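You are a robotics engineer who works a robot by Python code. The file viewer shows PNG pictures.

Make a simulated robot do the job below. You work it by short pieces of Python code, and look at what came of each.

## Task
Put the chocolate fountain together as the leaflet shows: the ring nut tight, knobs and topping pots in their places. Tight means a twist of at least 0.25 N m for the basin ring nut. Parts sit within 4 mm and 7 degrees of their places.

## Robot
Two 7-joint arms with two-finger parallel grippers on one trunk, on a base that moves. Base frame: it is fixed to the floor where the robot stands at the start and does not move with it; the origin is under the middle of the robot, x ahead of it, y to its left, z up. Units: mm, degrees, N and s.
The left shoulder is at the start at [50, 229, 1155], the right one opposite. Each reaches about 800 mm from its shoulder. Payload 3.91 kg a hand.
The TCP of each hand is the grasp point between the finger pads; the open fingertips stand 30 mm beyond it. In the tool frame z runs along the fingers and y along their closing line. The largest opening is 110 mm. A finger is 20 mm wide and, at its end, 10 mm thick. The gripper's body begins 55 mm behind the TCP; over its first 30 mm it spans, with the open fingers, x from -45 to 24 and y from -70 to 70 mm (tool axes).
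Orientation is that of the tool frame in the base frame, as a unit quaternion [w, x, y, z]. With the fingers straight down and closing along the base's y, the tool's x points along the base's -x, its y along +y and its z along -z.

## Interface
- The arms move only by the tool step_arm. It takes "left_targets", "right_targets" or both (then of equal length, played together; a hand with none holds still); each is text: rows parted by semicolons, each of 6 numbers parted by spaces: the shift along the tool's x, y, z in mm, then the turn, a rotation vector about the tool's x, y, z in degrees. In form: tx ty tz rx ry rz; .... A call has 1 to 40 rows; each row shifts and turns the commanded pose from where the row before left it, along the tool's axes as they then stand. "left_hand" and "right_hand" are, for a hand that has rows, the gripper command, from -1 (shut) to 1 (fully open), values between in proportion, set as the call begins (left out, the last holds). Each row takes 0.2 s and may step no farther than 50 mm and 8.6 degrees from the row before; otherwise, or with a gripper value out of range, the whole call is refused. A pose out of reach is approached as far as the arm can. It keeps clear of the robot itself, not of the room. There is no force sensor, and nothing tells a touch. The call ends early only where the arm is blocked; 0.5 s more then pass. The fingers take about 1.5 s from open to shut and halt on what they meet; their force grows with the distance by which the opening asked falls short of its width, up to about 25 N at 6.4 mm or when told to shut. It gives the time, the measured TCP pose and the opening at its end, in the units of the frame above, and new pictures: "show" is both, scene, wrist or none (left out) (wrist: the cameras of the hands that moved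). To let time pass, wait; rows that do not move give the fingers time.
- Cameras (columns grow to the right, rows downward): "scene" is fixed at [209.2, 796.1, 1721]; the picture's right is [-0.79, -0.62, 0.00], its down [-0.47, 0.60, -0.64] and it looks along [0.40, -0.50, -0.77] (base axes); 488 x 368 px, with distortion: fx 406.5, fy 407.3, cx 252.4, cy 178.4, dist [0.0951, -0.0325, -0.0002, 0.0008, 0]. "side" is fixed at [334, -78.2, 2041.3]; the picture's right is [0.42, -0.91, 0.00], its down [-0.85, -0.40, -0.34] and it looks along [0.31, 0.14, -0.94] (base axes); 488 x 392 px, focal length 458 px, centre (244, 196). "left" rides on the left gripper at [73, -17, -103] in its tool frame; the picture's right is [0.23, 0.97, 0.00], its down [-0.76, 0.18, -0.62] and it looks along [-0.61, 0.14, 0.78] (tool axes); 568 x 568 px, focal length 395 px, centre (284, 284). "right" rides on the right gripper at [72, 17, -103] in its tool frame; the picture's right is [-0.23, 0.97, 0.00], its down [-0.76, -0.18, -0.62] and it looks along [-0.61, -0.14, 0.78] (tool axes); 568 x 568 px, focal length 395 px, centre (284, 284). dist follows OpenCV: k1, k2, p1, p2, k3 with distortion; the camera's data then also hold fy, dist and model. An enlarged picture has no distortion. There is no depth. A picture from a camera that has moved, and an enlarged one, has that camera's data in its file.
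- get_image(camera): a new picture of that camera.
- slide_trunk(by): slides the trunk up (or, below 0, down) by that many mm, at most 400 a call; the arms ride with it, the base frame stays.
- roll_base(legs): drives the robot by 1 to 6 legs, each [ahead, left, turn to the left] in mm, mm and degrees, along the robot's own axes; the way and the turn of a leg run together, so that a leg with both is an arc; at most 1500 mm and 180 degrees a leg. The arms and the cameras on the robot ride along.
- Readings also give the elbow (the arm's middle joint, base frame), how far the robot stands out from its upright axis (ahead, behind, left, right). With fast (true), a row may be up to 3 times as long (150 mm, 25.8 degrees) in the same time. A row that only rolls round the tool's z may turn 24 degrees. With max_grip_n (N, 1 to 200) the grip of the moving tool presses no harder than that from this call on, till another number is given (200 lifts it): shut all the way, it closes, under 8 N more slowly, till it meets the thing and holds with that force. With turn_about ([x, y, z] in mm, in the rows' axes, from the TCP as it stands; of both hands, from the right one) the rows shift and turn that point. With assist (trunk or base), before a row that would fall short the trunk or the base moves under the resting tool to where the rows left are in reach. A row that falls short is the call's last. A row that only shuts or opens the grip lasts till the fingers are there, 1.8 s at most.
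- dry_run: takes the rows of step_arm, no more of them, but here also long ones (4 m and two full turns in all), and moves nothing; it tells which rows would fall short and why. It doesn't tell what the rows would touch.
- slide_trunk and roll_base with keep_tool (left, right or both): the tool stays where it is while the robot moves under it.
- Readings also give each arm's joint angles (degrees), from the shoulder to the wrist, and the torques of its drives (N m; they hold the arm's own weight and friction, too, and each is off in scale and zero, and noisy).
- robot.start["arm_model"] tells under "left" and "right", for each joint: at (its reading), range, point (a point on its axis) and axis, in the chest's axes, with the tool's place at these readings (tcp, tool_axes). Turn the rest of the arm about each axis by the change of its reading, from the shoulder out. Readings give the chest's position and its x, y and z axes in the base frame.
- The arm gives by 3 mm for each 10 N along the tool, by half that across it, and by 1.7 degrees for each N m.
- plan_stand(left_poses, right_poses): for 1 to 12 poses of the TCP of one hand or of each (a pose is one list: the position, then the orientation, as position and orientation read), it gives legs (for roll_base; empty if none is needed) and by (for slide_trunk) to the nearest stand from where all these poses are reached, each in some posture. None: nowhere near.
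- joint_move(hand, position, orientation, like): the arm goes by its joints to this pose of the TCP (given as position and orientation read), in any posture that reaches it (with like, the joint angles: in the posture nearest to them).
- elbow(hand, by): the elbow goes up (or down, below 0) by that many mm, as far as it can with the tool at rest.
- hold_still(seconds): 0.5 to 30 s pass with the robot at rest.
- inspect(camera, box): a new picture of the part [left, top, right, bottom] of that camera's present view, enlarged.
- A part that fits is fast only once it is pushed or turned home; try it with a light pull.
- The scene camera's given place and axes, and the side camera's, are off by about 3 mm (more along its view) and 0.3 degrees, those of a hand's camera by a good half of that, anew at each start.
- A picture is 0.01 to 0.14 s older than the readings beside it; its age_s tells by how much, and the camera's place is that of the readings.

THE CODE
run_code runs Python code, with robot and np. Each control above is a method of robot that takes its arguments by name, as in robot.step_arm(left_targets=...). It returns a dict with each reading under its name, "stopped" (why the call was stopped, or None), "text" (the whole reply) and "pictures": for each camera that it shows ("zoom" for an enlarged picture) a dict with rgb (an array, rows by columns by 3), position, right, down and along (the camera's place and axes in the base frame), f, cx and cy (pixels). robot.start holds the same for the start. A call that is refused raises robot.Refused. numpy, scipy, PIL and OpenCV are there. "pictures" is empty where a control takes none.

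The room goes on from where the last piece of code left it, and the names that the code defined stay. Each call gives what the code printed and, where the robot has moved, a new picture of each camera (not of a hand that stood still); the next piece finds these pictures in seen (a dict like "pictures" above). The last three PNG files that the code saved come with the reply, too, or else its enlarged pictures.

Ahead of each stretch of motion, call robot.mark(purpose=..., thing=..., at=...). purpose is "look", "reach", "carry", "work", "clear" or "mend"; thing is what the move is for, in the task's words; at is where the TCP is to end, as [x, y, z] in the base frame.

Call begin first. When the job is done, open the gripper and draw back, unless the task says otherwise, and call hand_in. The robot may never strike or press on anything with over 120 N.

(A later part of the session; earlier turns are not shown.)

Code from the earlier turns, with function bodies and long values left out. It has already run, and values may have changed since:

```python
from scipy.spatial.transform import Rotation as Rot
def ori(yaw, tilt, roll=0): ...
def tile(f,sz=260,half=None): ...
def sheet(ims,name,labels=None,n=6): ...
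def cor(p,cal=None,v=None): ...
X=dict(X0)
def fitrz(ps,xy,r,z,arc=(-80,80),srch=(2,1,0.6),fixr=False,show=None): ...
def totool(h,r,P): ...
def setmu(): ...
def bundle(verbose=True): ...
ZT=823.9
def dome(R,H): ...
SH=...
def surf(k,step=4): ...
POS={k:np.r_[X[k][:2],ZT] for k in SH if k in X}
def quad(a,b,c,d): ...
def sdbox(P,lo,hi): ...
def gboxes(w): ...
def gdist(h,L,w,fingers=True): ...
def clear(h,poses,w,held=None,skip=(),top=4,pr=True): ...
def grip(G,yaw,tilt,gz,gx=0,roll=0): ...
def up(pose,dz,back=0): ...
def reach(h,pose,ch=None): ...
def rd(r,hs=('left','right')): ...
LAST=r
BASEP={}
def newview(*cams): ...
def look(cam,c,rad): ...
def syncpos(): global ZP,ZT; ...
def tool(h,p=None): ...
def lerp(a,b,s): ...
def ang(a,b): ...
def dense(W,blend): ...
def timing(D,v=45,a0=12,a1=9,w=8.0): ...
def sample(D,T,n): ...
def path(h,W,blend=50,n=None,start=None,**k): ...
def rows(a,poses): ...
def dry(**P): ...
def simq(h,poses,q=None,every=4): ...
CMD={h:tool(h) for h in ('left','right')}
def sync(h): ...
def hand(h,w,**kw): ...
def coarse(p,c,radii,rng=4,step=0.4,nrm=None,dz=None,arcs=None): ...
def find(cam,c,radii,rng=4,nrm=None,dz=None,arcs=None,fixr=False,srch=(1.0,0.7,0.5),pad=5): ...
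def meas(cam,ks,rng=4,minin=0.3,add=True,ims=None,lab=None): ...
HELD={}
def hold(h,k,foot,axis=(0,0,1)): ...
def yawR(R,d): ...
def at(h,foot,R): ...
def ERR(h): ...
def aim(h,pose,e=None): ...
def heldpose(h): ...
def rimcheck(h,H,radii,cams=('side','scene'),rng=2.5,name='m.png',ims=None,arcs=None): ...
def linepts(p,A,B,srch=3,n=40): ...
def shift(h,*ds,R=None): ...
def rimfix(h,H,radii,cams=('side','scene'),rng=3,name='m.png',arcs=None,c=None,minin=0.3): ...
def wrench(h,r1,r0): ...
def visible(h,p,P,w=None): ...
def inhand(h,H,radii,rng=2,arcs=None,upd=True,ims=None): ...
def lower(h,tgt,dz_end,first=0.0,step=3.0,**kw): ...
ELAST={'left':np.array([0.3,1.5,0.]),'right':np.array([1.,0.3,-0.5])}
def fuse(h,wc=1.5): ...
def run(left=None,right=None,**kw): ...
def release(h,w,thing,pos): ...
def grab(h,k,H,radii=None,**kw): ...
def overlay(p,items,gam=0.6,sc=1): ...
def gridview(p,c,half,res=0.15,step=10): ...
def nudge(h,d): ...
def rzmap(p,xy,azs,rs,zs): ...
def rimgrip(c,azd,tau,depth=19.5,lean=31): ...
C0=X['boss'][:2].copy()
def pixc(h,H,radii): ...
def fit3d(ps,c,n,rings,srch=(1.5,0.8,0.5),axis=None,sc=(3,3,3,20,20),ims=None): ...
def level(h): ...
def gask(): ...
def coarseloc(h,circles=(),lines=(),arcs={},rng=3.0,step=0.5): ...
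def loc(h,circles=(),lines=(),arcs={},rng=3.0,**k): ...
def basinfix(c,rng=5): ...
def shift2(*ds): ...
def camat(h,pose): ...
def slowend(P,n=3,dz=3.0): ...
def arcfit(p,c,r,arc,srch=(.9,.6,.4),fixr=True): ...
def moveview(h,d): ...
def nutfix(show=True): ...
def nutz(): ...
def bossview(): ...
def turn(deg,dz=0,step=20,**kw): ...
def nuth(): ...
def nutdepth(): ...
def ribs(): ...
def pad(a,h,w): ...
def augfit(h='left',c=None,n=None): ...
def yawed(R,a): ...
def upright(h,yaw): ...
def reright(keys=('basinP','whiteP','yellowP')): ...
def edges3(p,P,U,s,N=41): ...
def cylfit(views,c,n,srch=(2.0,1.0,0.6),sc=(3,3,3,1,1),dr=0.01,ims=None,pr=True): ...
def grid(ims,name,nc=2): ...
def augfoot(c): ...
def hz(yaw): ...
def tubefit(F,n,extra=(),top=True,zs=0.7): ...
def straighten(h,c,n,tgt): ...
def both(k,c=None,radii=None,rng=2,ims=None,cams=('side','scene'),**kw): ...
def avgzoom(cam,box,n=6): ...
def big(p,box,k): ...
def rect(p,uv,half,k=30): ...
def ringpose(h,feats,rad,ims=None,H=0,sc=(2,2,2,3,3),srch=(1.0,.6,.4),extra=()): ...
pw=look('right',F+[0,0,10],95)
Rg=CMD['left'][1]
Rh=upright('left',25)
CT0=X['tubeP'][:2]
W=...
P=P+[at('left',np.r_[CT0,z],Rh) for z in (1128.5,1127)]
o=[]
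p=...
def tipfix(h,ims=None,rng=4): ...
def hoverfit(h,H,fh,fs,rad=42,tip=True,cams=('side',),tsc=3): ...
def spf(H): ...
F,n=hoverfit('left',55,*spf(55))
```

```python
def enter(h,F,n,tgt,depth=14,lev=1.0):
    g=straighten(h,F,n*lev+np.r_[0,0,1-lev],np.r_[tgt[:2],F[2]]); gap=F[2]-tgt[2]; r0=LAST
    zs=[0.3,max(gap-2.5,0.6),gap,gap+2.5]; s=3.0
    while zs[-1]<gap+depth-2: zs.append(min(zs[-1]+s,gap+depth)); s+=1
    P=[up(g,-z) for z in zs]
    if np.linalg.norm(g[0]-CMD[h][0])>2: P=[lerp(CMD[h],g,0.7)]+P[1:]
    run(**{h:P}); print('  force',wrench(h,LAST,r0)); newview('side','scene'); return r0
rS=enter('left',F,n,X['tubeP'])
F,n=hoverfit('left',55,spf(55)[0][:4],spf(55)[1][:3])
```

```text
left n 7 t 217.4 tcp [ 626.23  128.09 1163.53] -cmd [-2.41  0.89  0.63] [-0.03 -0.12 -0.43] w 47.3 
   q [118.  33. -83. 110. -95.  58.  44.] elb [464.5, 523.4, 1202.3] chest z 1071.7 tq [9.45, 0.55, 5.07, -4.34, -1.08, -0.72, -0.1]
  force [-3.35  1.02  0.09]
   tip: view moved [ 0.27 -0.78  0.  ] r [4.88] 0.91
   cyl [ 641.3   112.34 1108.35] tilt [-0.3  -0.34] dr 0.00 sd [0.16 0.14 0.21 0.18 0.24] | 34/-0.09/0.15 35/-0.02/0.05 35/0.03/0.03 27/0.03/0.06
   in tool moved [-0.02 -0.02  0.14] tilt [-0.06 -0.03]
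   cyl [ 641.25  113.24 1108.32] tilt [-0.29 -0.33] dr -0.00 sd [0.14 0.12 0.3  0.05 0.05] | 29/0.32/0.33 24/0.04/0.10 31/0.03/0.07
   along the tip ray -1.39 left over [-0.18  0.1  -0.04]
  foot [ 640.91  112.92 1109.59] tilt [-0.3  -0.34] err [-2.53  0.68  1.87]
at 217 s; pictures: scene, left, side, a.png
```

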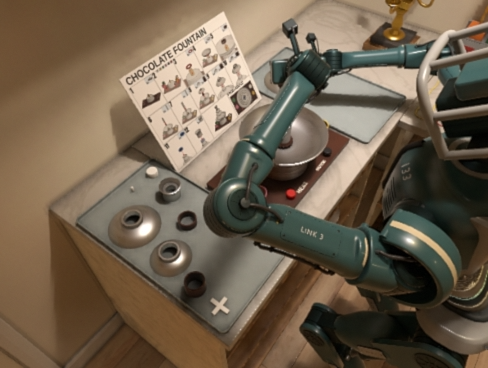

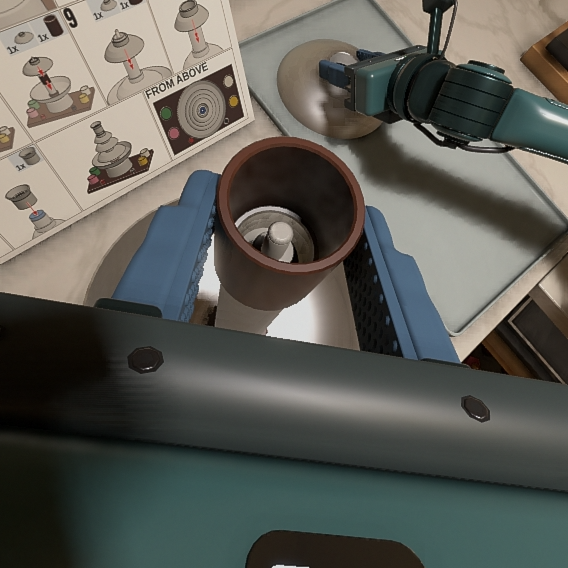

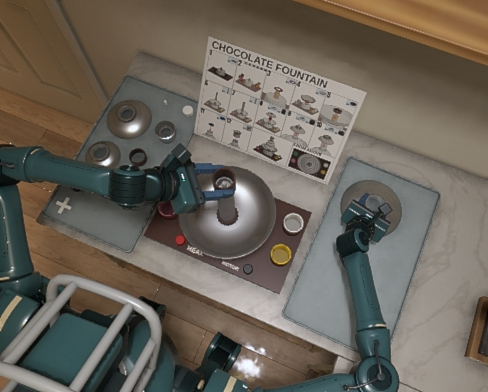

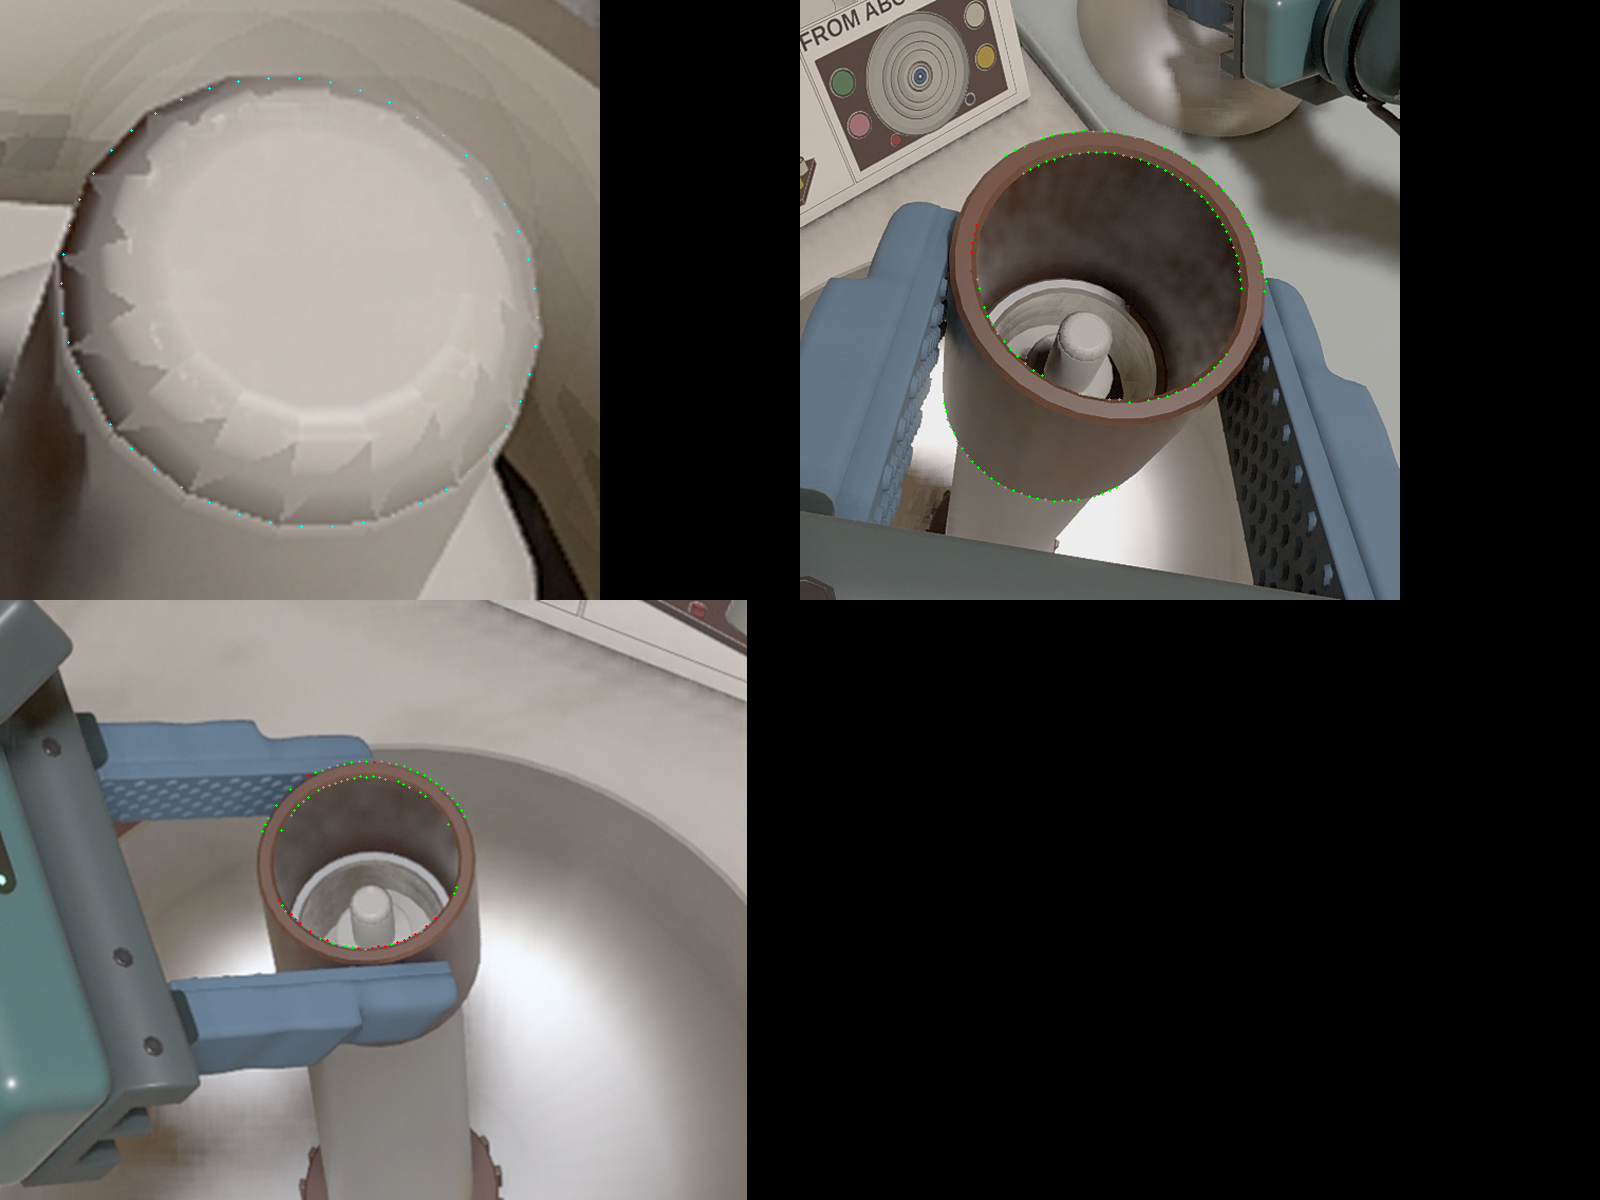

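```python
def slide(h,F,n,z,xy=(640.25,113.0),lev=0.6,v=22):
    g=straighten(h,F,n*lev+np.r_[0,0,1-lev],np.r_[xy,F[2]]); D=F[2]-z
    P=path(h,[up(g,-min(15,D/3)),up(g,-D+2)],blend=5,v=v,a0=7,a1=4)+[up(g,-D)]
    r0=LAST; run(**{h:P}); print('  force',wrench(h,LAST,r0)); newview('side','scene'); return r0
rS=slide('left',F,n,925.5)
F,n=heldpose('left'); print('foot by hand pose',F,np.degrees(n[:2]))
o=[]
for cam in ('side','scene','left'):
    p=look(cam,F+[0,0,25],45)
    im=overlay(p,[(F+[0,0,.8],24.5),(F+55*n,21.25),(np.r_[C0,922.6],25.95)],sc=640/p['rgb'].shape[0]); o.append(pad(im,640,860))
grid(o,'a.png')
```

```text
left n 13 t 220.3 tcp [625.77 127.56 980.48] -cmd [-2.39  0.08  1.67] [-0.09  0.14 -0.37] w 47.3 
   q [  98.   35.  -96.  124. -132.   49.   63.] elb [483.3, 539.1, 1111.7] chest z 1074.8 tq [10.7, -0.46, 5.92, -1.0, -0.77, -0.4, 0.0]
  force [ 9.76 -8.26 -4.84]
foot by hand pose [640.15 112.35 925.25] [ 0.14 -0.08]
at 220 s; pictures: scene, left, side, a.png
```

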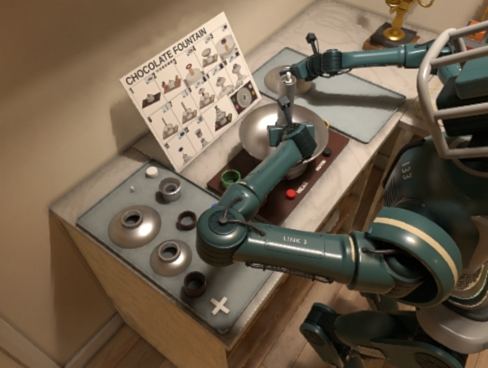

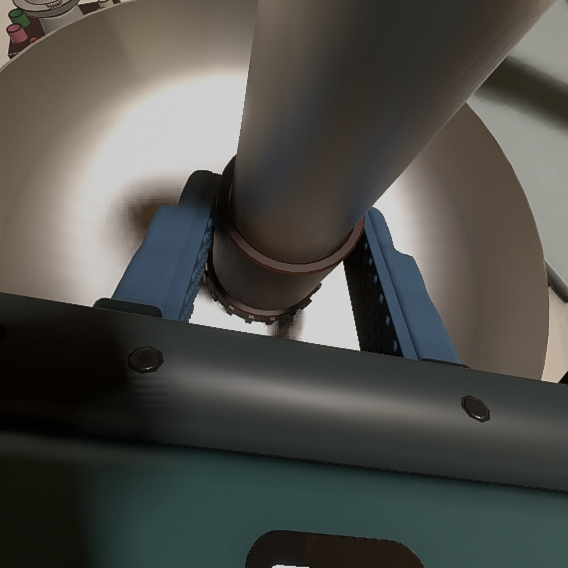

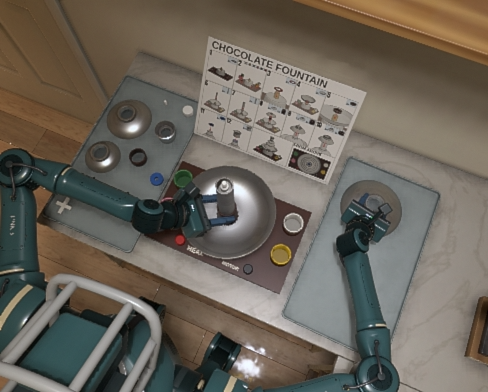

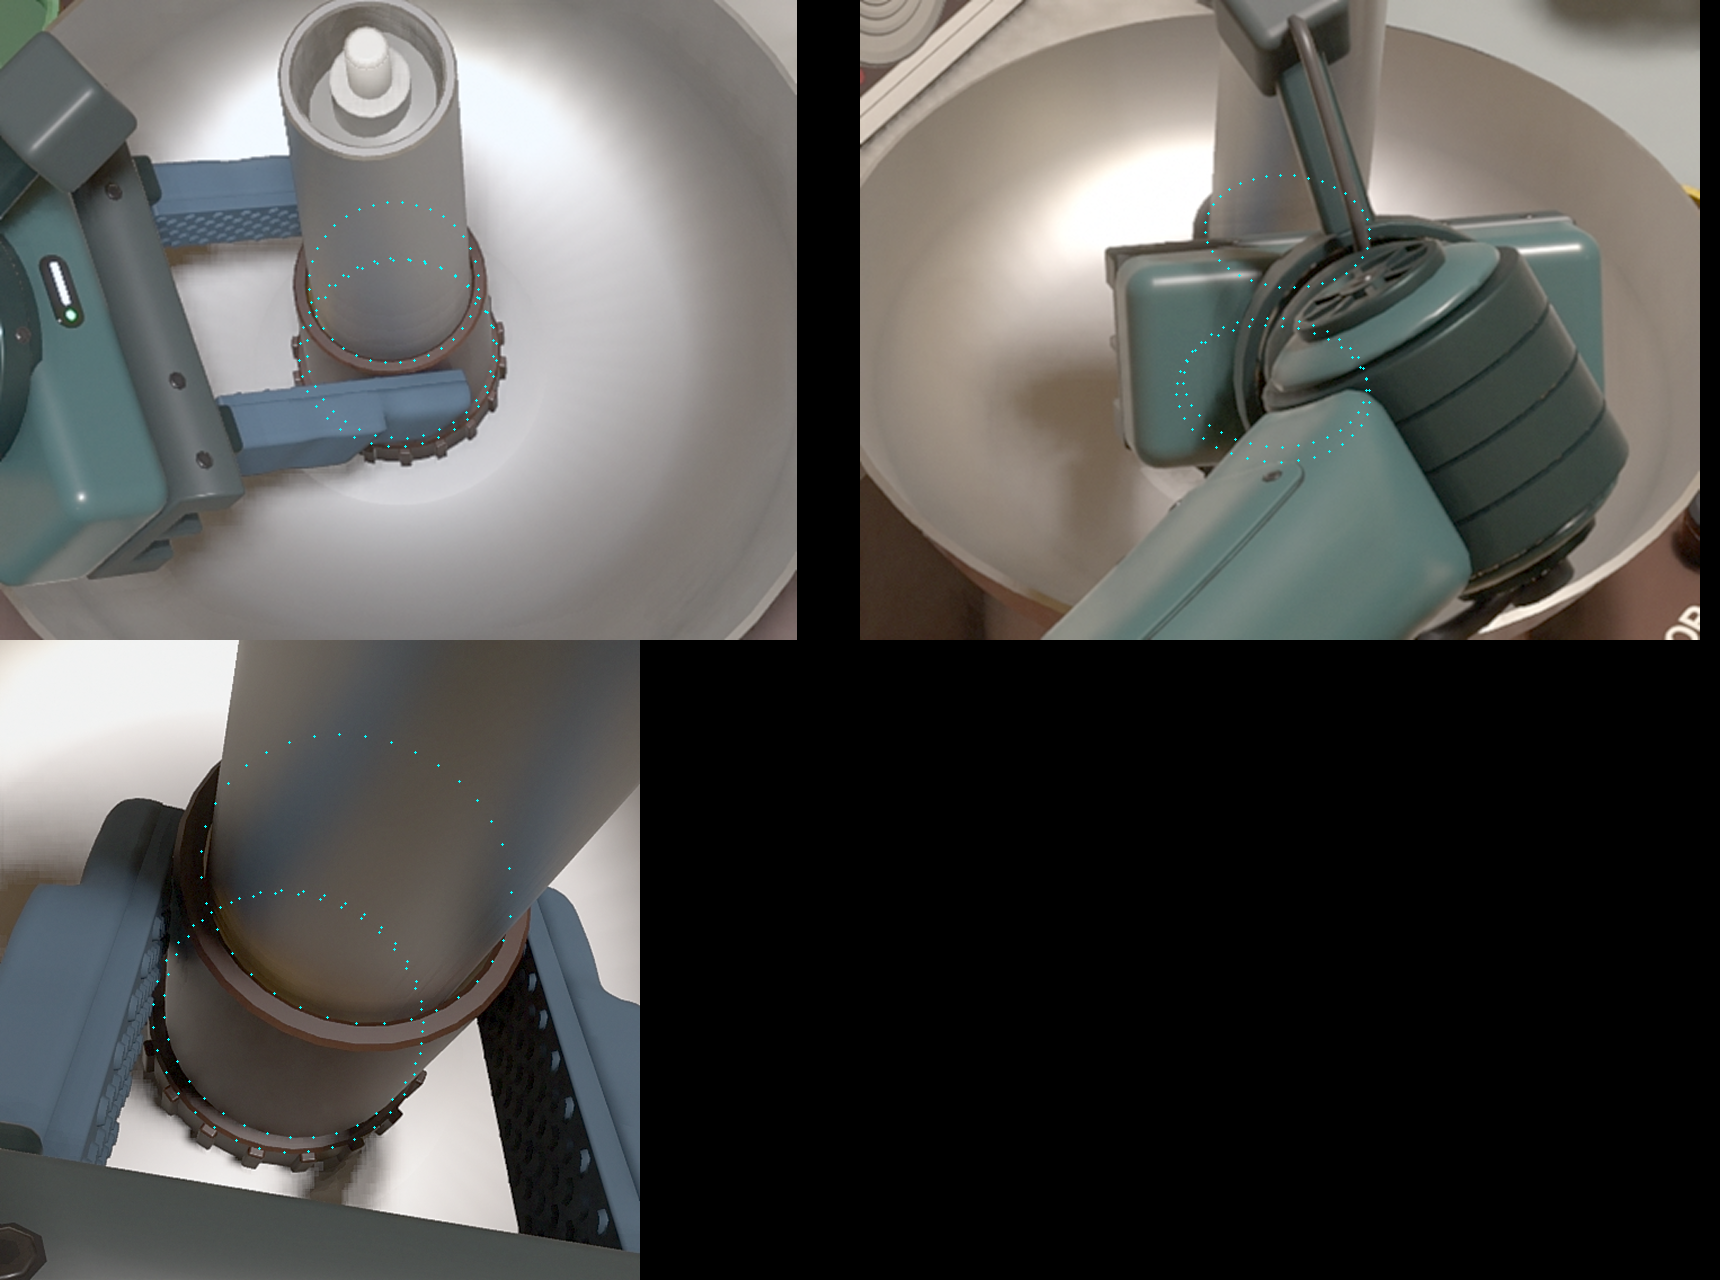

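```python
def topz(cam,r,z,arc=(-70,70),xy=(640.2,113.0),rad=35):
    p=look(cam,np.r_[xy,z],rad); return fitrz([p],np.array(xy),r,z,arc=arc,srch=(1.2,.7,.4),fixr=True)
a=topz('side',24.5,979.5,(-60,60)),topz('side',23.65,980.2,(-60,60))
r0=LAST; z0=tool('left')[0][2]; zr=LAST['left_position'][2]
run(left=shift('left',[0,0,-2.5],[0,0,-4.5])); print('  force',wrench('left',LAST,r0),'sank',z0-tool('left')[0][2],zr-LAST['left_position'][2])
newview('side','scene'); F,n=heldpose('left'); print(F)
print(a,topz('side',24.5,F[2]+54.2,(-60,60)),topz('side',23.65,F[2]+55,(-60,60)))
p=look('left',F+[0,0,25],45); ims=[]
cylfit([(p,[('ring',23.65,55,(-70,70)),('ring',24.5,1.0,(-55,55))])],F,n,sc=(2,2,2,.1,.1),srch=(.6,.4),ims=ims)
cylfit([(p,[('ring',25.95,0,(-65,65))])],np.r_[F[:2],922.6],[0,0,1],sc=(.2,.2,2,.01,.01),srch=(.6,.4),ims=ims); grid(ims,'a.png')
```

```text
left n 2 t 221.0 tcp [625.78 128.02 977.79] -cmd [-2.38  0.55  3.49] [-0.09 -0.18 -0.42] w 47.3 
   q [  98.   35.  -96.  124. -133.   49.   63.] elb [485.7, 538.5, 1107.7] chest z 1074.9 tq [7.48, 0.2, 3.39, -0.46, 0.18, -0.18, -0.02]
  force [ 1.63 -0.26  6.25] sank 2.686211817195499 2.2999999999999545
[640.45 112.8  922.65]
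((np.float64(24.5), np.float64(983.36), 0.11), (np.float64(23.65), np.float64(980.35), 0.12)) (np.float64(24.5), np.float64(977.65), 0.14) (np.float64(23.65), np.float64(977.9), 0.1)
   cyl [640.55 112.53 921.02] tilt [-0.19 -0.02] dr 0.00 sd [0.15 0.23 0.94 0.09 0.09] | 31/-0.05/0.07 27/0.04/0.05
   cyl [640.32 112.77 921.57] tilt [-0. -0.] dr 0.00 sd [0.15 0.17 0.86 0.01 0.01] | 29/-0.02/0.07
at 221 s; pictures: scene, side, a.png
```

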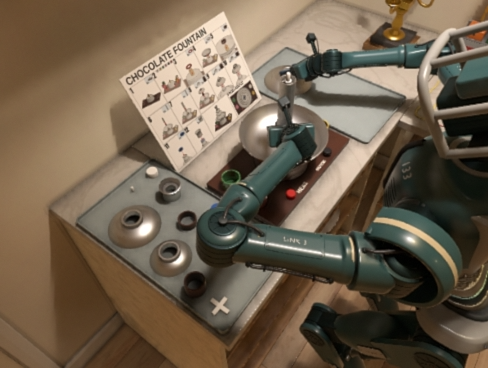

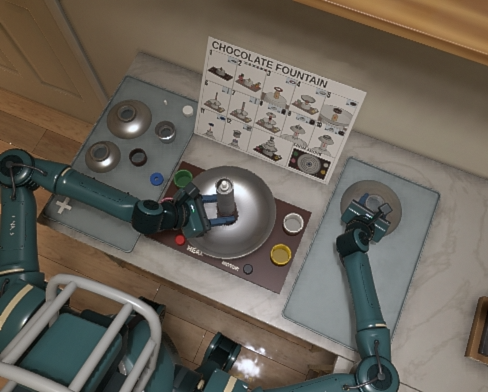

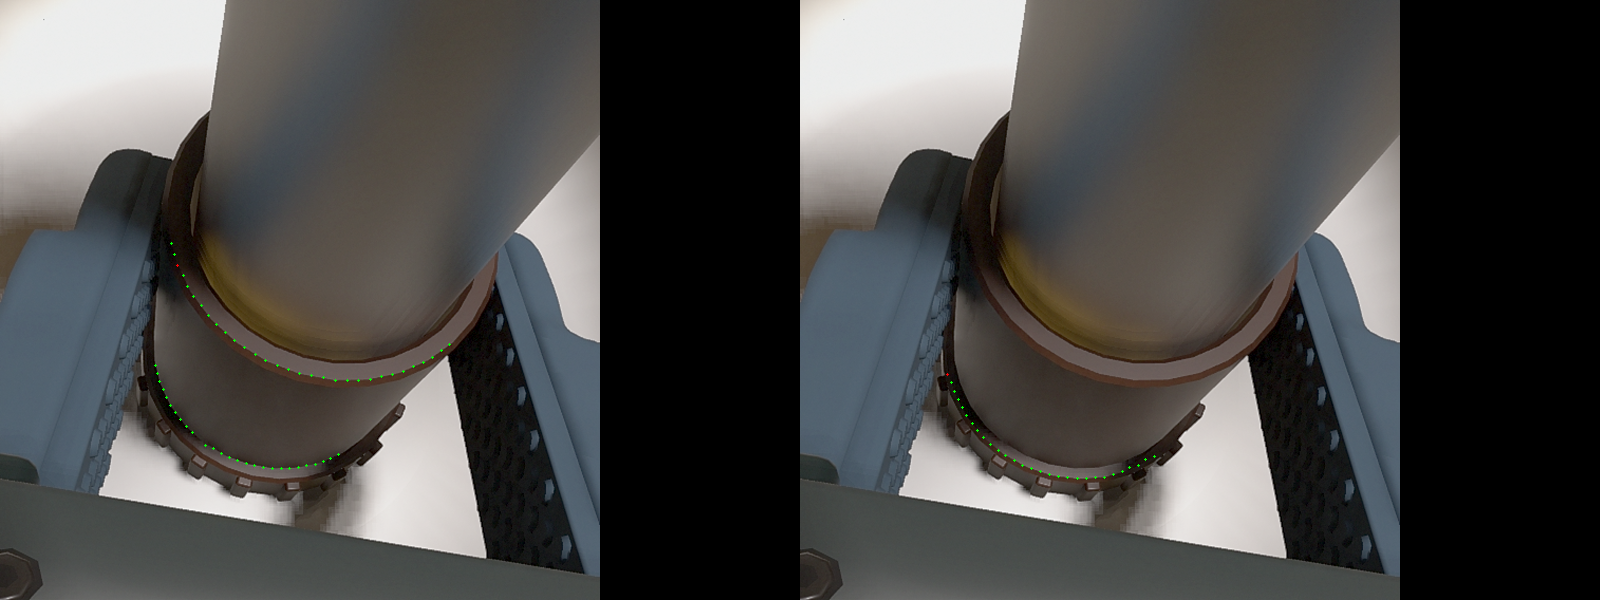

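```python
POS['spL']=np.r_[640.3,112.9,922.7]
ims=[]; c=both('spM',ims=ims); sheet(ims,'m.png'); print(X['spM'],SH['cross'])
for yaw in (-15,-30,-45):
    g=grip(X['spM']-[0,0,23],yaw,55,30,-9.5); print('spM',yaw,reach('left',g),end=' '); clear('left',[g],66,skip=('spM',),top=4)
gM=grip(X['spM']-[0,0,23],-30,55,30,-9.5)
L0=CMD['left']
WL=[(L0[0]-55*hz(-45)+[0,0,32],L0[1]),(np.r_[555,330,1020.],ori(-40,55)),up(gM,70),up(gM,2)]
Rg=CMD['right'][1]; RhR=upright('right',62)
WR=[up(CMD['right'],60),at('right',[735,-110,1090],yawed(Rg,32)),at('right',np.r_[CT0,1180],RhR),at('right',np.r_[CT0,1107],RhR)]
PR=path('right',WR,blend=[40,110,45],v=42,a0=9,a1=7)+[at('right',np.r_[CT0,z],RhR) for z in (1104.5,1103)]
PL=path('left',WL,blend=[25,80,45],a0=11,a1=4,n=len(PR)-3)+[gM]
print(len(PL),len(PR)); clear('left',PL,66,top=6); clear('right',PR[:-5],51,held=HELD['right'],top=6)
dry(left=PL); dry(right=PR); q=simq('left',PL); q=simq('right',PR); print([np.round(p[0]+p[1]@HELD['right'][1]) for p in PR])
gend=at('right',np.r_[CT0,977.8-24.3],RhR); clear('right',[up(gend,z) for z in range(0,160,10)],51,skip=('tube','auger','spL')); print(reach('right',gend)); q=simq('right',[up(gend,z) for z in range(150,-1,-10)],q,every=5)
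```

```text
spM side [569.27 554.71 859.55] [20.41 24.25] 0.10
   spM scene [568.79 554.2  859.55] [20.53 24.34] 0.85
[568.87 554.13 859.55] [(26, 0), (26, 7), (1, 7)]
spM -15 305.0   clear left tray 12.8 @0; cross 25.1 motor@0; spM 42.9 mount-@0; tierS 54.2 tip-@0
spM -30 347.0   clear left tray 12.8 @0; cross 25.1 motor@0; spM 42.9 mount+@0; tierS 46.8 tip-@0
spM -45 391.0   clear left tray 12.8 @0; cross 20.0 tip+@0; tierS 38.0 tip-@0; spM 42.9 mount-@0
20 22
  clear left spL 6.9 tip+@0; spM 8.5 tip-@16; tube 11.4 tip+@0; tray 12.8 @19; auger 15.8 tip+@0; housing 18.8 tip+@0
  clear right auger 4.0 held@16; tube 18.6 held@12; tray 39.6 @0; leaflet 47.5 held@0; plate 83.6 held@0; white 98.4 house@0
every row is in reach
every row is in reach
    0 [  98.   36.  -96.  125. -132.   49.   63.] elb [ 481.  542. 1110.] 
    4 [ 107.   63.  -96.  141. -118.   48.   52.] elb [ 376.  641. 1119.] 
    8 [ 107.  101. -100.  140.  -91.   42.    5.] elb [ 186.  683. 1061.] 
    12 [ 105.  113. -106.  125.  -73.   40.  -29.] elb [ 122.  667. 1042.] 
    16 [ 105.  113. -118.  119.  -68.   32.  -43.] elb [ 123.  667. 1039.] 
    19 [ 105.  112. -121.  118.  -67.   30.  -45.] elb [ 126.  668. 1039.] 
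    0 [  81.   55.  -92.   85. -143.   45.   64.] elb [ 413. -327. 1046.] 
    4 [  92.   61.  -89.   95. -128.   51.   50.] elb [ 392. -344. 1081.] 
    8 [ 105.   64.  -81.  105. -102.   60.   29.] elb [ 370. -353. 1118.] 
    12 [113.  53. -74. 106. -86.  66.  23.] elb [ 405. -321. 1158.] 
    16 [113.  42. -72. 107. -82.  63.  23.] elb [ 442. -278. 1175.] 
    20 [110.  45. -75. 112. -86.  59.  25.] elb [ 441. -287. 1158.] 
    21 [109.  45. -75. 113. -86.  59.  25.] elb [ 441. -288. 1158.] 
[array([ 850., -226.,  830.]), array([ 850., -226.,  846.]), array([ 848., -224.,  869.]), array([ 840., -216.,  899.]), array([ 824., -199.,  931.]), array([ 807., -181.,  963.]), array([ 789., -163.,  995.]), array([ 771., -144., 1026.]), array([ 753., -121., 1055.]), array([ 735.,  -94., 1081.]), array([ 718.,  -63., 1103.]), array([ 702.,  -30., 1122.]), array([ 686.,    6., 1137.]), array([ 671.,   42., 1151.]), array([ 657.,   75., 1165.]), array([ 644.,  104., 1164.]), array([ 640.,  113., 1142.]), array([ 640.,  113., 1124.]), array([ 640.,  113., 1112.]), array([ 640.,  113., 1107.]), array([ 640.,  113., 1104.]), array([ 640.,  113., 1103.])]
  clear right tube 21.1 cam@0; housing 30.1 tip-@0; auger 30.3 cam@0; basin 57.6 motor@0
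319.0
    0 [109.  45. -75. 113. -86.  59.  25.] elb [ 441. -288. 1158.] 
    5 [105.  47. -78. 118. -93.  54.  27.] elb [ 439. -297. 1136.] 
    10 [ 100.   49.  -81.  122. -101.   50.   30.] elb [ 437. -304. 1114.] 
    15 [  94.   50.  -85.  124. -110.   46.   33.] elb [ 436. -308. 1091.]
at 221 s; pictures: scene, side, m.png
```

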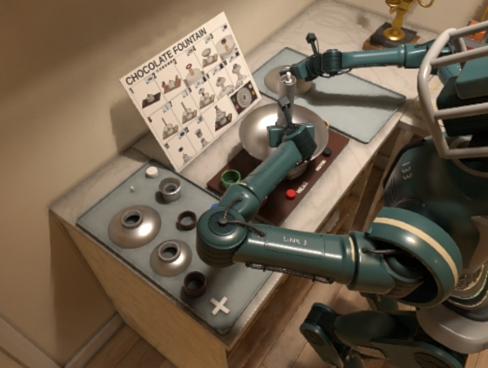

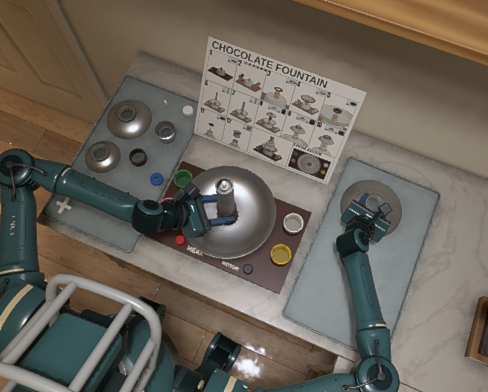

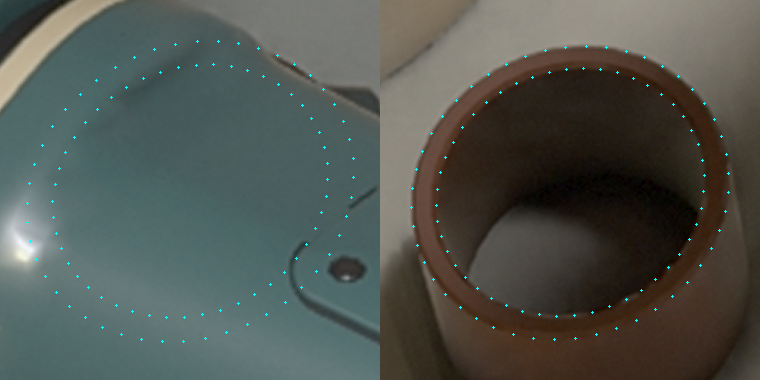

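```python
gM=grip(X['spM']-[0,0,23],-20,55,30,-9.5)
WL=[(L0[0]-55*hz(-45)+[0,0,32],L0[1]),(np.r_[560,330,1020.],ori(-36,55)),up(gM,70),up(gM,2)]
WR=[up(CMD['right'],60),at('right',[738,-115,1150],yawed(Rg,32)),at('right',np.r_[CT0,1184],RhR),at('right',np.r_[CT0,1107],RhR)]
PR=path('right',WR,blend=[40,110,45],v=42,a0=9,a1=7)+[at('right',np.r_[CT0,z],RhR) for z in (1104.5,1103)]
PL=path('left',WL,blend=[25,80,45],a0=11,a1=4,n=len(PR)-3)+[gM]
print([np.round(p[0]+p[1]@HELD['right'][1]) for p in PR[9:]]); clear('left',PL,66,top=6)
dry(left=PL); dry(right=PR)
robot.mark(purpose='clear',thing='tall spacer',at=WL[0][0].round(0).tolist())
hand('left',66,quiet=True); HELD.pop('left')
robot.mark(purpose='carry',thing='large tier',at=gend[0].round(0).tolist())
run(left=PL,right=PR)
newview('side','scene')
F,n=heldpose('right'); print('foot by hand pose',F,np.degrees(n[:2]))
o=[]
for cam in ('side','scene','right'):
    p=look(cam,F+[0,0,35],50)
    im=overlay(p,[(F,85),(F+43.3*n,21.25),(X['tubeP'],20)],sc=640/p['rgb'].shape[0]); o.append(pad(im,640,860))
grid(o,'a.png')
```

```text
[array([ 754., -125., 1105.]), array([ 737.,  -98., 1131.]), array([ 719.,  -65., 1150.]), array([ 702.,  -29., 1162.]), array([ 686.,    8., 1168.]), array([ 669.,   46., 1174.]), array([ 654.,   82., 1178.]), array([ 643.,  107., 1166.]), array([ 640.,  113., 1142.]), array([ 640.,  113., 1124.]), array([ 640.,  113., 1112.]), array([ 640.,  113., 1107.]), array([ 640.,  113., 1104.]), array([ 640.,  113., 1103.])]
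  clear left spL 6.9 tip+@0; spM 8.6 tip-@17; tube 11.4 tip+@0; tray 12.8 @20; auger 15.8 tip+@0; housing 18.5 tip+@0
left hand would fall short: row 7 (row 7: joint 4 at its end (1 is at the shoulder); short by 11.0 mm and 1.0 degrees; another posture of the arm reaches the last pose; with assist the robot looks for a place from which the rows are in reach)
every row is in reach
left n 21 t 223.9 tcp [560.16 389.89 973.06] -cmd [   9.26 -170.79  111.53] [  0.08   0.42 -17.07] w 65.4 
   q [ 108.   80.  -94.  144. -107.   48.   38.] elb [299.3, 672.6, 1092.9] chest z 1070.6 tq [5.92, -2.22, 4.7, -2.14, -0.44, -0.6, 0.0]
right n 23 t 223.9 tcp [ 730.27  -89.91 1116.33] -cmd [ 101.44 -188.29  -44.79] [ -0.2    0.41 -43.34] w 50.4 
   q [ 104.   62.  -83.   98. -108.   60.   33.] elb [379.1, -346.3, 1111.1] chest z 1070.6 tq [11.48, -0.58, 7.75, -0.65, -0.65, -1.19, 0.24]
foot by hand pose [ 748.23  -87.15 1058.06] [0.44 0.03]
at 224 s; pictures: scene, right, left, side, a.png
```

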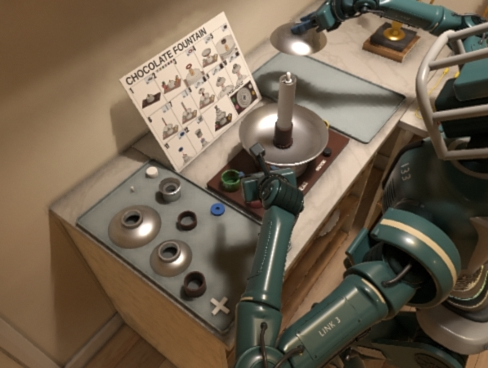

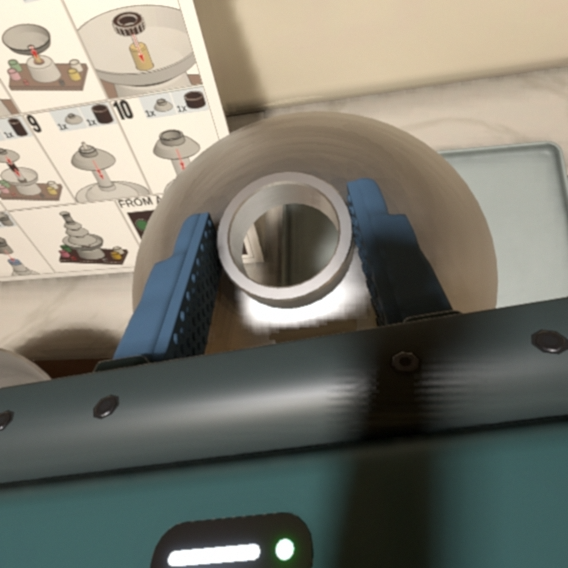

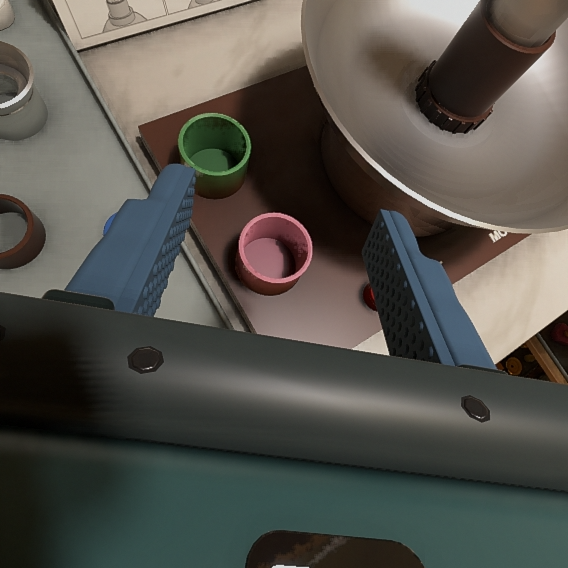

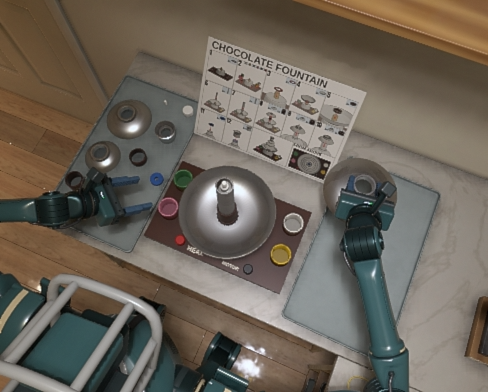

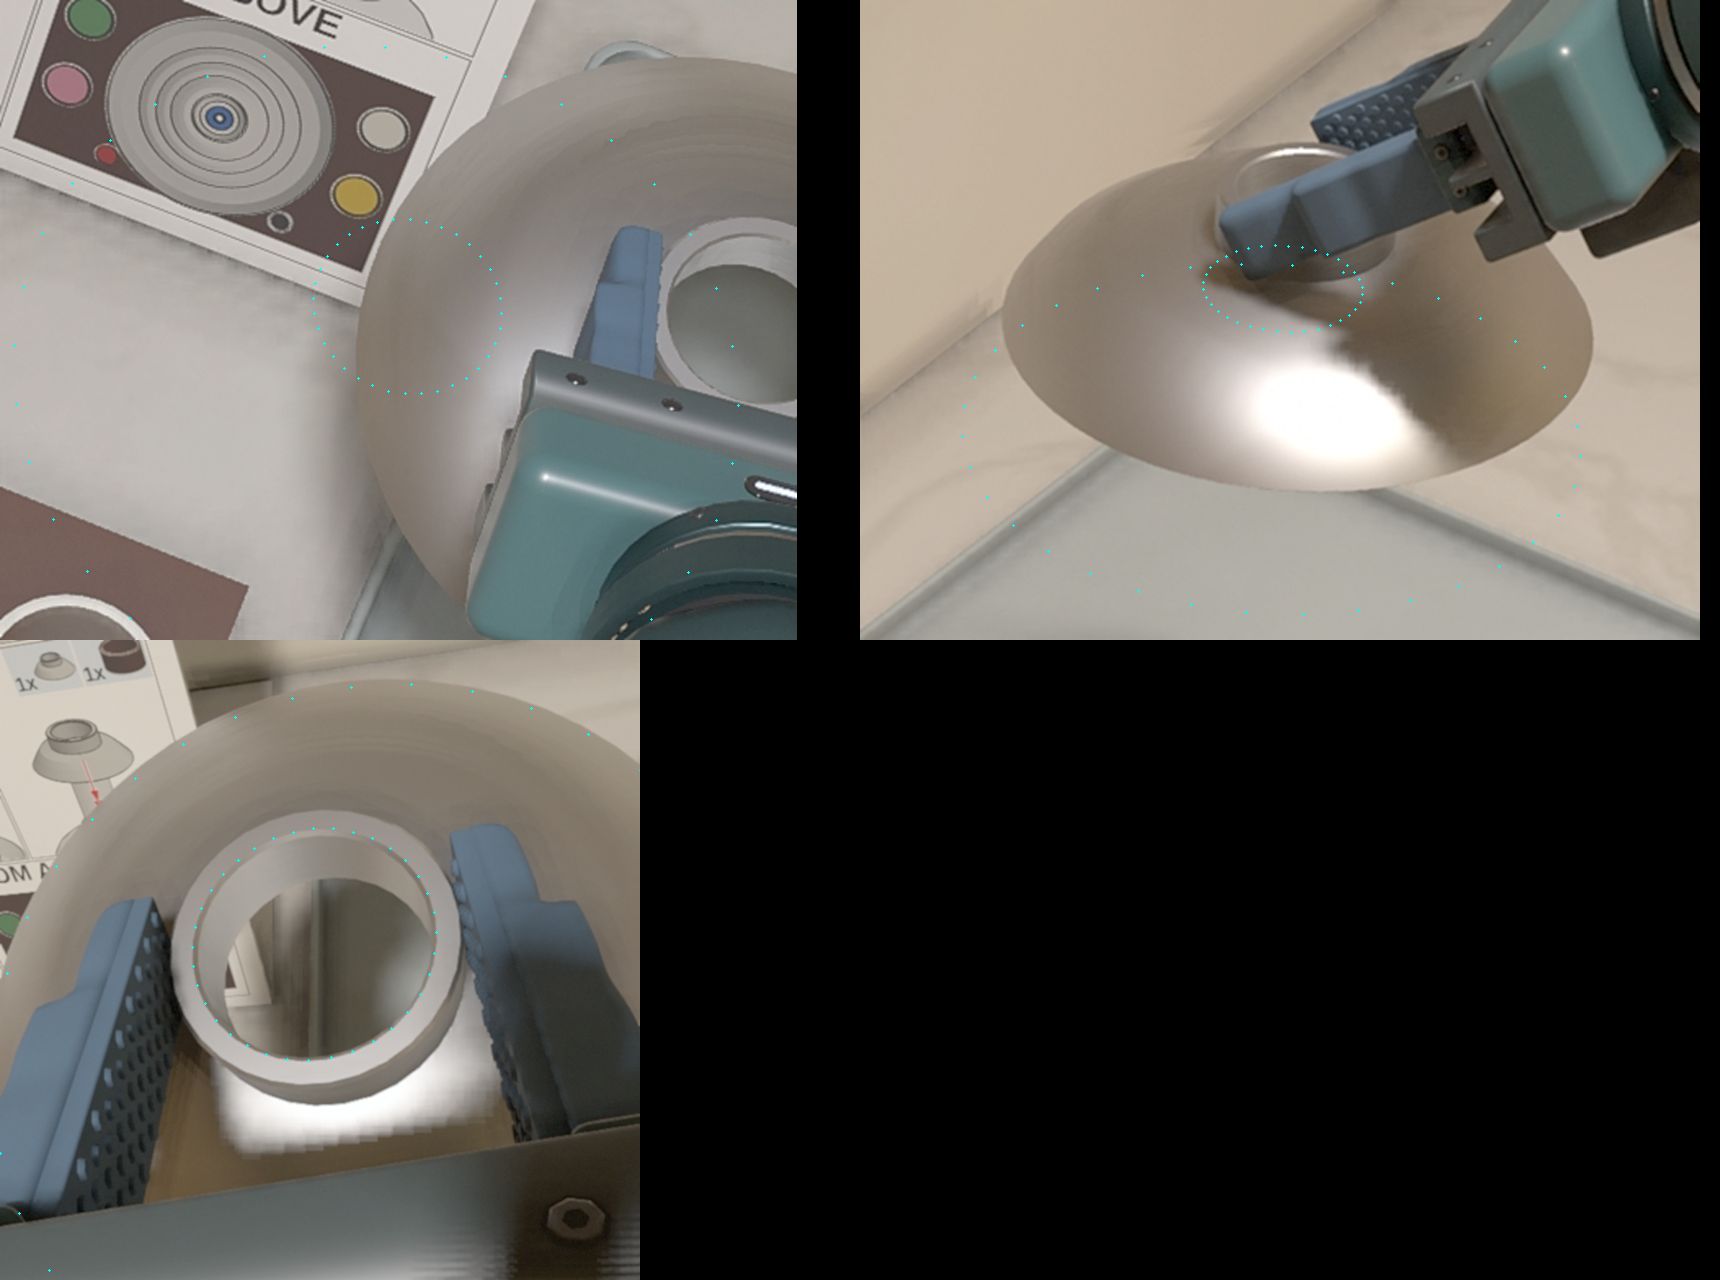

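```python
print(LAST['text'])
for h,PP in (('left',PL),('right',PR)):
    p=np.array(LAST[h+'_position']); q=LAST[h+'_orientation']; R=Rot.from_quat([*q[1:],q[0]]).as_matrix()
    for i in range(5,11): print(h,i+1,np.round(p-PP[i][0],1),np.round(np.degrees(Rot.from_matrix(R@PP[i][1].T).as_rotvec()),2),reach(h,PP[i]))
print(robot.start['arm_model']['left']['range'])
```

```text
time_s: 223.9
left_position: [564.0, 320.8, 1017.2]
left_orientation: [0.147, 0.842, -0.283, 0.435]
left_grip_width: 65.4
left_joint angles: [108.0, 79.6, -93.8, 143.8, -107.1, 48.4, 38.0]
left_joint torques: [5.92, -2.22, 4.7, -2.14, -0.44, -0.6, 0.0]
left_elbow: [299.3, 672.6, 1092.9]
left hand out of reach, approached as far as the arm can: row 8 (row 8: joint 4 at its end (1 is at the shoulder); short by 42.0 mm and 3.0 degrees)
right_position: [770.0, -164.9, 1097.8]
right_orientation: [-0.037, 0.886, 0.067, 0.458]
right_grip_width: 50.4
right_joint angles: [103.9, 62.1, -83.0, 98.2, -107.9, 60.0, 32.7]
right_joint torques: [11.48, -0.58, 7.75, -0.65, -0.65, -1.19, 0.24]
right_elbow: [379.1, -346.3, 1111.1]
left joints allow a turn about the tool's z of: [210.0, -130.0]
right joints allow a turn about the tool's z of: [140.0, -200.0]
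trunk travel left (down, up): [-291.0, 212.0]
robot x, y, heading: [174.5, 145.2, 0.2]
stands out: [632.0, 295.0, 590.0, 558.0]
chest position: [173.1, 144.9, 1070.6]
chest axes: [[1.0, 0.0019, -0.0003], [-0.0019, 1.0, 0.0001], [0.0003, -0.0001, 1.0]]
left 6 [-6.  45.3  2.6] [0.36 0.31 1.78] 231.0
left 7 [-0.2  3.8  4.5] [ 0.24  0.31 -0.67] 224.0
left 8 [  4.1 -37.3  11.5] [ 0.16  0.31 -3.25] 223.0
left 9 [  6.6 -77.   23.3] [ 0.12  0.32 -5.9 ] 228.0
left 10 [   8.1 -112.9   37. ] [ 0.12  0.32 -8.39] 239.0
left 11 [   9.4 -145.6   49.5] [  0.11   0.32 -10.66] 251.0
right 6 [-26.3  25.5  70.6] [0.21 0.33 8.46] 435.0
right 7 [-11.7  12.2  35.7] [0.2  0.34 4.27] 428.0
right 8 [ 2.9 -1.   0.7] [0.19 0.34 0.09] 424.0
right 9 [ 17.7 -15.1 -33.8] [ 0.18  0.35 -4.18] 424.0
right 10 [ 33.6 -34.6 -65. ] [ 0.16  0.36 -8.87] 425.0
right 11 [ 50.3 -60.1 -91. ] [  0.13   0.36 -13.94] 425.0
[[-66.0, 170.0], [-23.0, 147.0], [-147.0, 147.0], [2.0, 144.0], [-164.0, 164.0], [-115.0, 115.0], [-172.0, 172.0]]
at 224 s; pictures: none, as the robot has not moved
```

```python
print(robot.dry_run(left_targets='0 0 0 0 0 0')['text'])
q=LAST['left_orientation']; Rl=Rot.from_quat([*q[1:],q[0]]).as_matrix(); Pl=np.array(LAST['left_position'])
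CMD['right']=PR[7]; ELAST['right']=np.array([1.9,0.2,0.4]); ELAST['left']=np.array([-0.8,1.2,0.6])
CMD['left']=(Pl-ELAST['left'],Rl)
for h in ('left','right'): fuse(h,0.5 if h=='left' else 1.5)
T=loc('left',['basinP','greenP','pinkP'],['left'],name='b.png',rng=4)
print(T[0],Pl,np.degrees(Rot.from_matrix(T[1]@Rl.T).as_rotvec()), np.degrees(Rot.from_matrix(T[1]@ori(-37,55).T).as_rotvec()))
def ok(**P):
    for h,p in P.items():
        t=robot.dry_run(**{h+'_targets':rows(CMD[h],p)})['text']
        assert t.strip()=='every row is in reach',(h,t)
        st=[(np.linalg.norm(b[0]-a[0]),ang(a[1],b[1])) for a,b in zip([CMD[h]]+p[:-1],p)]
        assert max(s[0] for s in st)<50 and max(s[1] for s in st)<8.6,(h,st)
        print('  ',h,len(p),'rows ok, reach',min(reach(h,x) for x in p),max(reach(h,x) for x in p))
```

```text
every row is in reach
  loc shift [-1.19 -0.12  0.29] +- [0.31 0.34 0.29] | basinP:116/-0.10/0.10 greenP:120/-0.05/0.05 greenP:120/0.03/0.06 pinkP:120/-0.03/0.10 pinkP:119/0.06/0.06 left:96/0.02/0.06
  tcp [ 563.75  321.95 1017.45] -cmd [-1.05  2.35  0.85]
[ 563.75  321.95 1017.45] [ 564.   320.8 1017.2] [-0.01  0.09  0.12] [ 0.13  0.4  -0.07]
at 224 s; pictures: scene, side, b.png
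```

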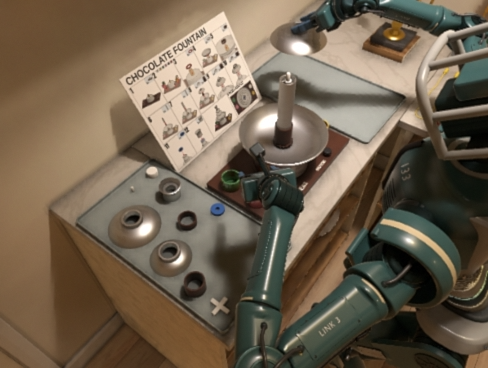

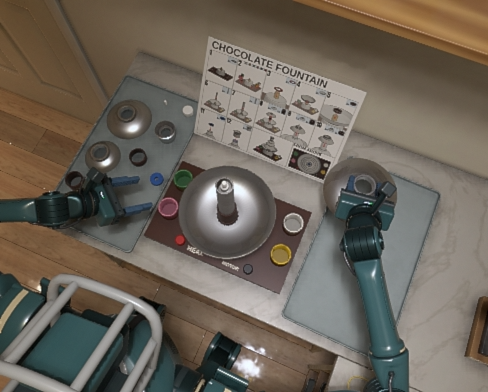

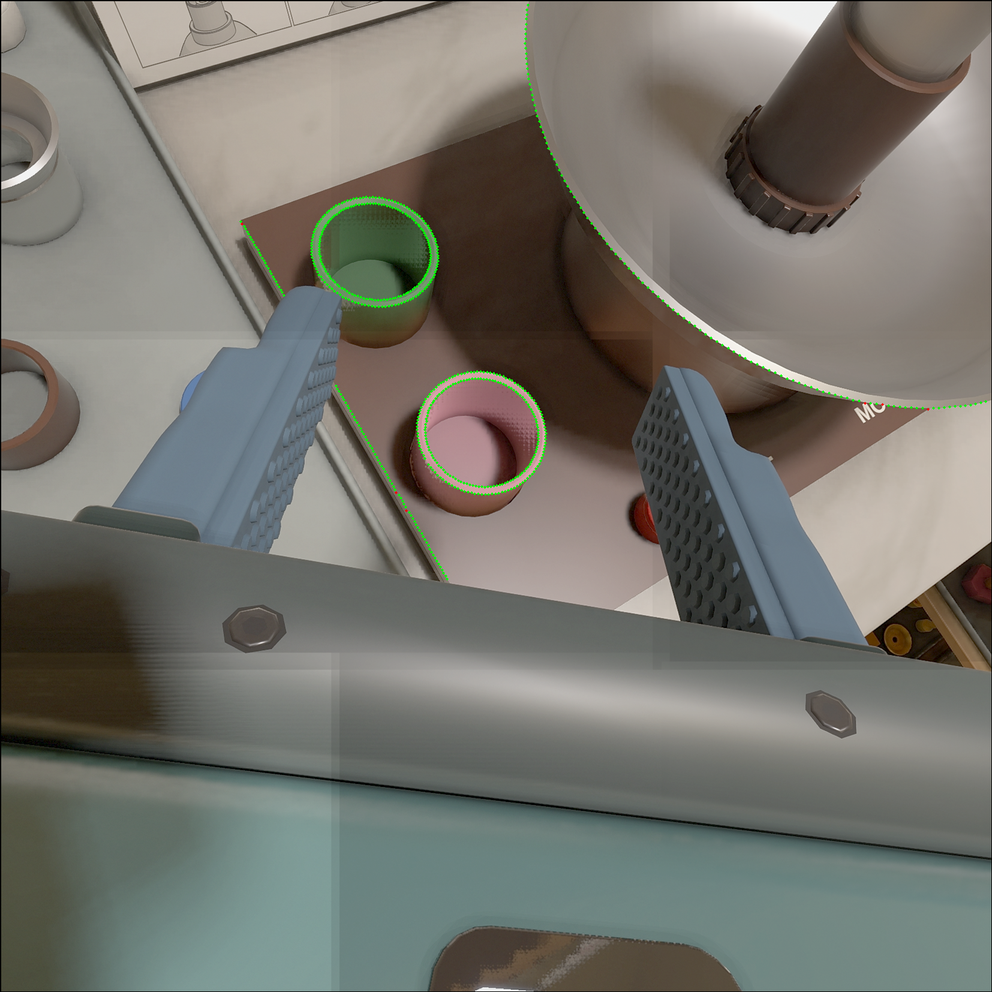

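```python
CMD['left']=(np.array([564.3,320.8,1017.0]),Rl); ELAST['left']=np.array([-0.6,1.1,0.4])
gM=grip(X['spM']-[0,0,23],-30,55,30,-9.5)
WL=[(np.r_[585,440,985.],ori(-38,55)),up(gM,65),up(gM,2)]
WR=[at('right',[738,-112,1140],yawed(Rg,32)),at('right',np.r_[CT0,1184],RhR),at('right',np.r_[CT0,1107],RhR)]
PR=path('right',WR,blend=[90,45],v=42,a0=9,a1=7)+[at('right',np.r_[CT0,z],RhR) for z in (1104.5,1103)]
PL=path('left',WL,blend=[60,45],a0=10,a1=4,n=len(PR)-3)+[gM]
print([np.round(p[0]+p[1]@HELD['right'][1]) for p in PR]); clear('left',PL,66,top=6)
ok(left=PL,right=PR)
run(left=PL,right=PR)
newview('side','scene')
F,n=heldpose('right'); print('foot by hand pose',F,np.degrees(n[:2]))
o=[]
for cam in ('side','scene','right'):
    p=look(cam,F+[0,0,35],50)
    im=overlay(p,[(F,85),(F+43.3*n,21.25),(X['tubeP'],20)],sc=640/p['rgb'].shape[0]); o.append(pad(im,640,860))
grid(o,'a.png')
```

```text
[array([ 783., -158., 1045.]), array([ 777., -152., 1058.]), array([ 767., -142., 1078.]), array([ 754., -125., 1102.]), array([ 737.,  -99., 1127.]), array([ 720.,  -66., 1145.]), array([ 703.,  -29., 1156.]), array([ 686.,    9., 1163.]), array([ 670.,   46., 1171.]), array([ 655.,   81., 1177.]), array([ 643.,  107., 1166.]), array([ 640.,  113., 1142.]), array([ 640.,  113., 1124.]), array([ 640.,  113., 1112.]), array([ 640.,  113., 1107.]), array([ 640.,  113., 1104.]), array([ 640.,  113., 1103.])]
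  clear left spM 8.5 tip-@12; tray 12.8 @15; cross 25.1 motor@15; tierS 46.8 tip-@15; basin 78.3 tip+@0; pink 111.8 tip+@2
   left 16 rows ok, reach 230.0 347.0
   right 17 rows ok, reach 371.0 424.0
left n 16 t 227.7 tcp [550.13 562.49 859.67] -cmd [-2.18 -1.2  -1.87] [-0.26 -0.15 -0.05] w 65.4 
   q [ 105.  113. -121.  119.  -67.   29.  -45.] elb [122.9, 666.3, 1033.7] chest z 1072.2 tq [1.61, -2.95, 5.27, 0.7, 0.58, -0.72, -0.08]
right n 17 t 227.7 tcp [ 630.04   97.95 1160.89] -cmd [ 1.21 -0.44 -0.24] [-0.01  0.37  0.09] w 50.4 
   q [109.  45. -74. 112. -85.  60.  24.] elb [442.3, -288.7, 1153.2] chest z 1072.2 tq [11.63, -0.16, 6.7, -2.88, -0.33, -1.09, 0.11]
foot by hand pose [ 641.11  112.62 1102.69] [0.37 0.01]
at 228 s; pictures: scene, right, left, side, a.png
```

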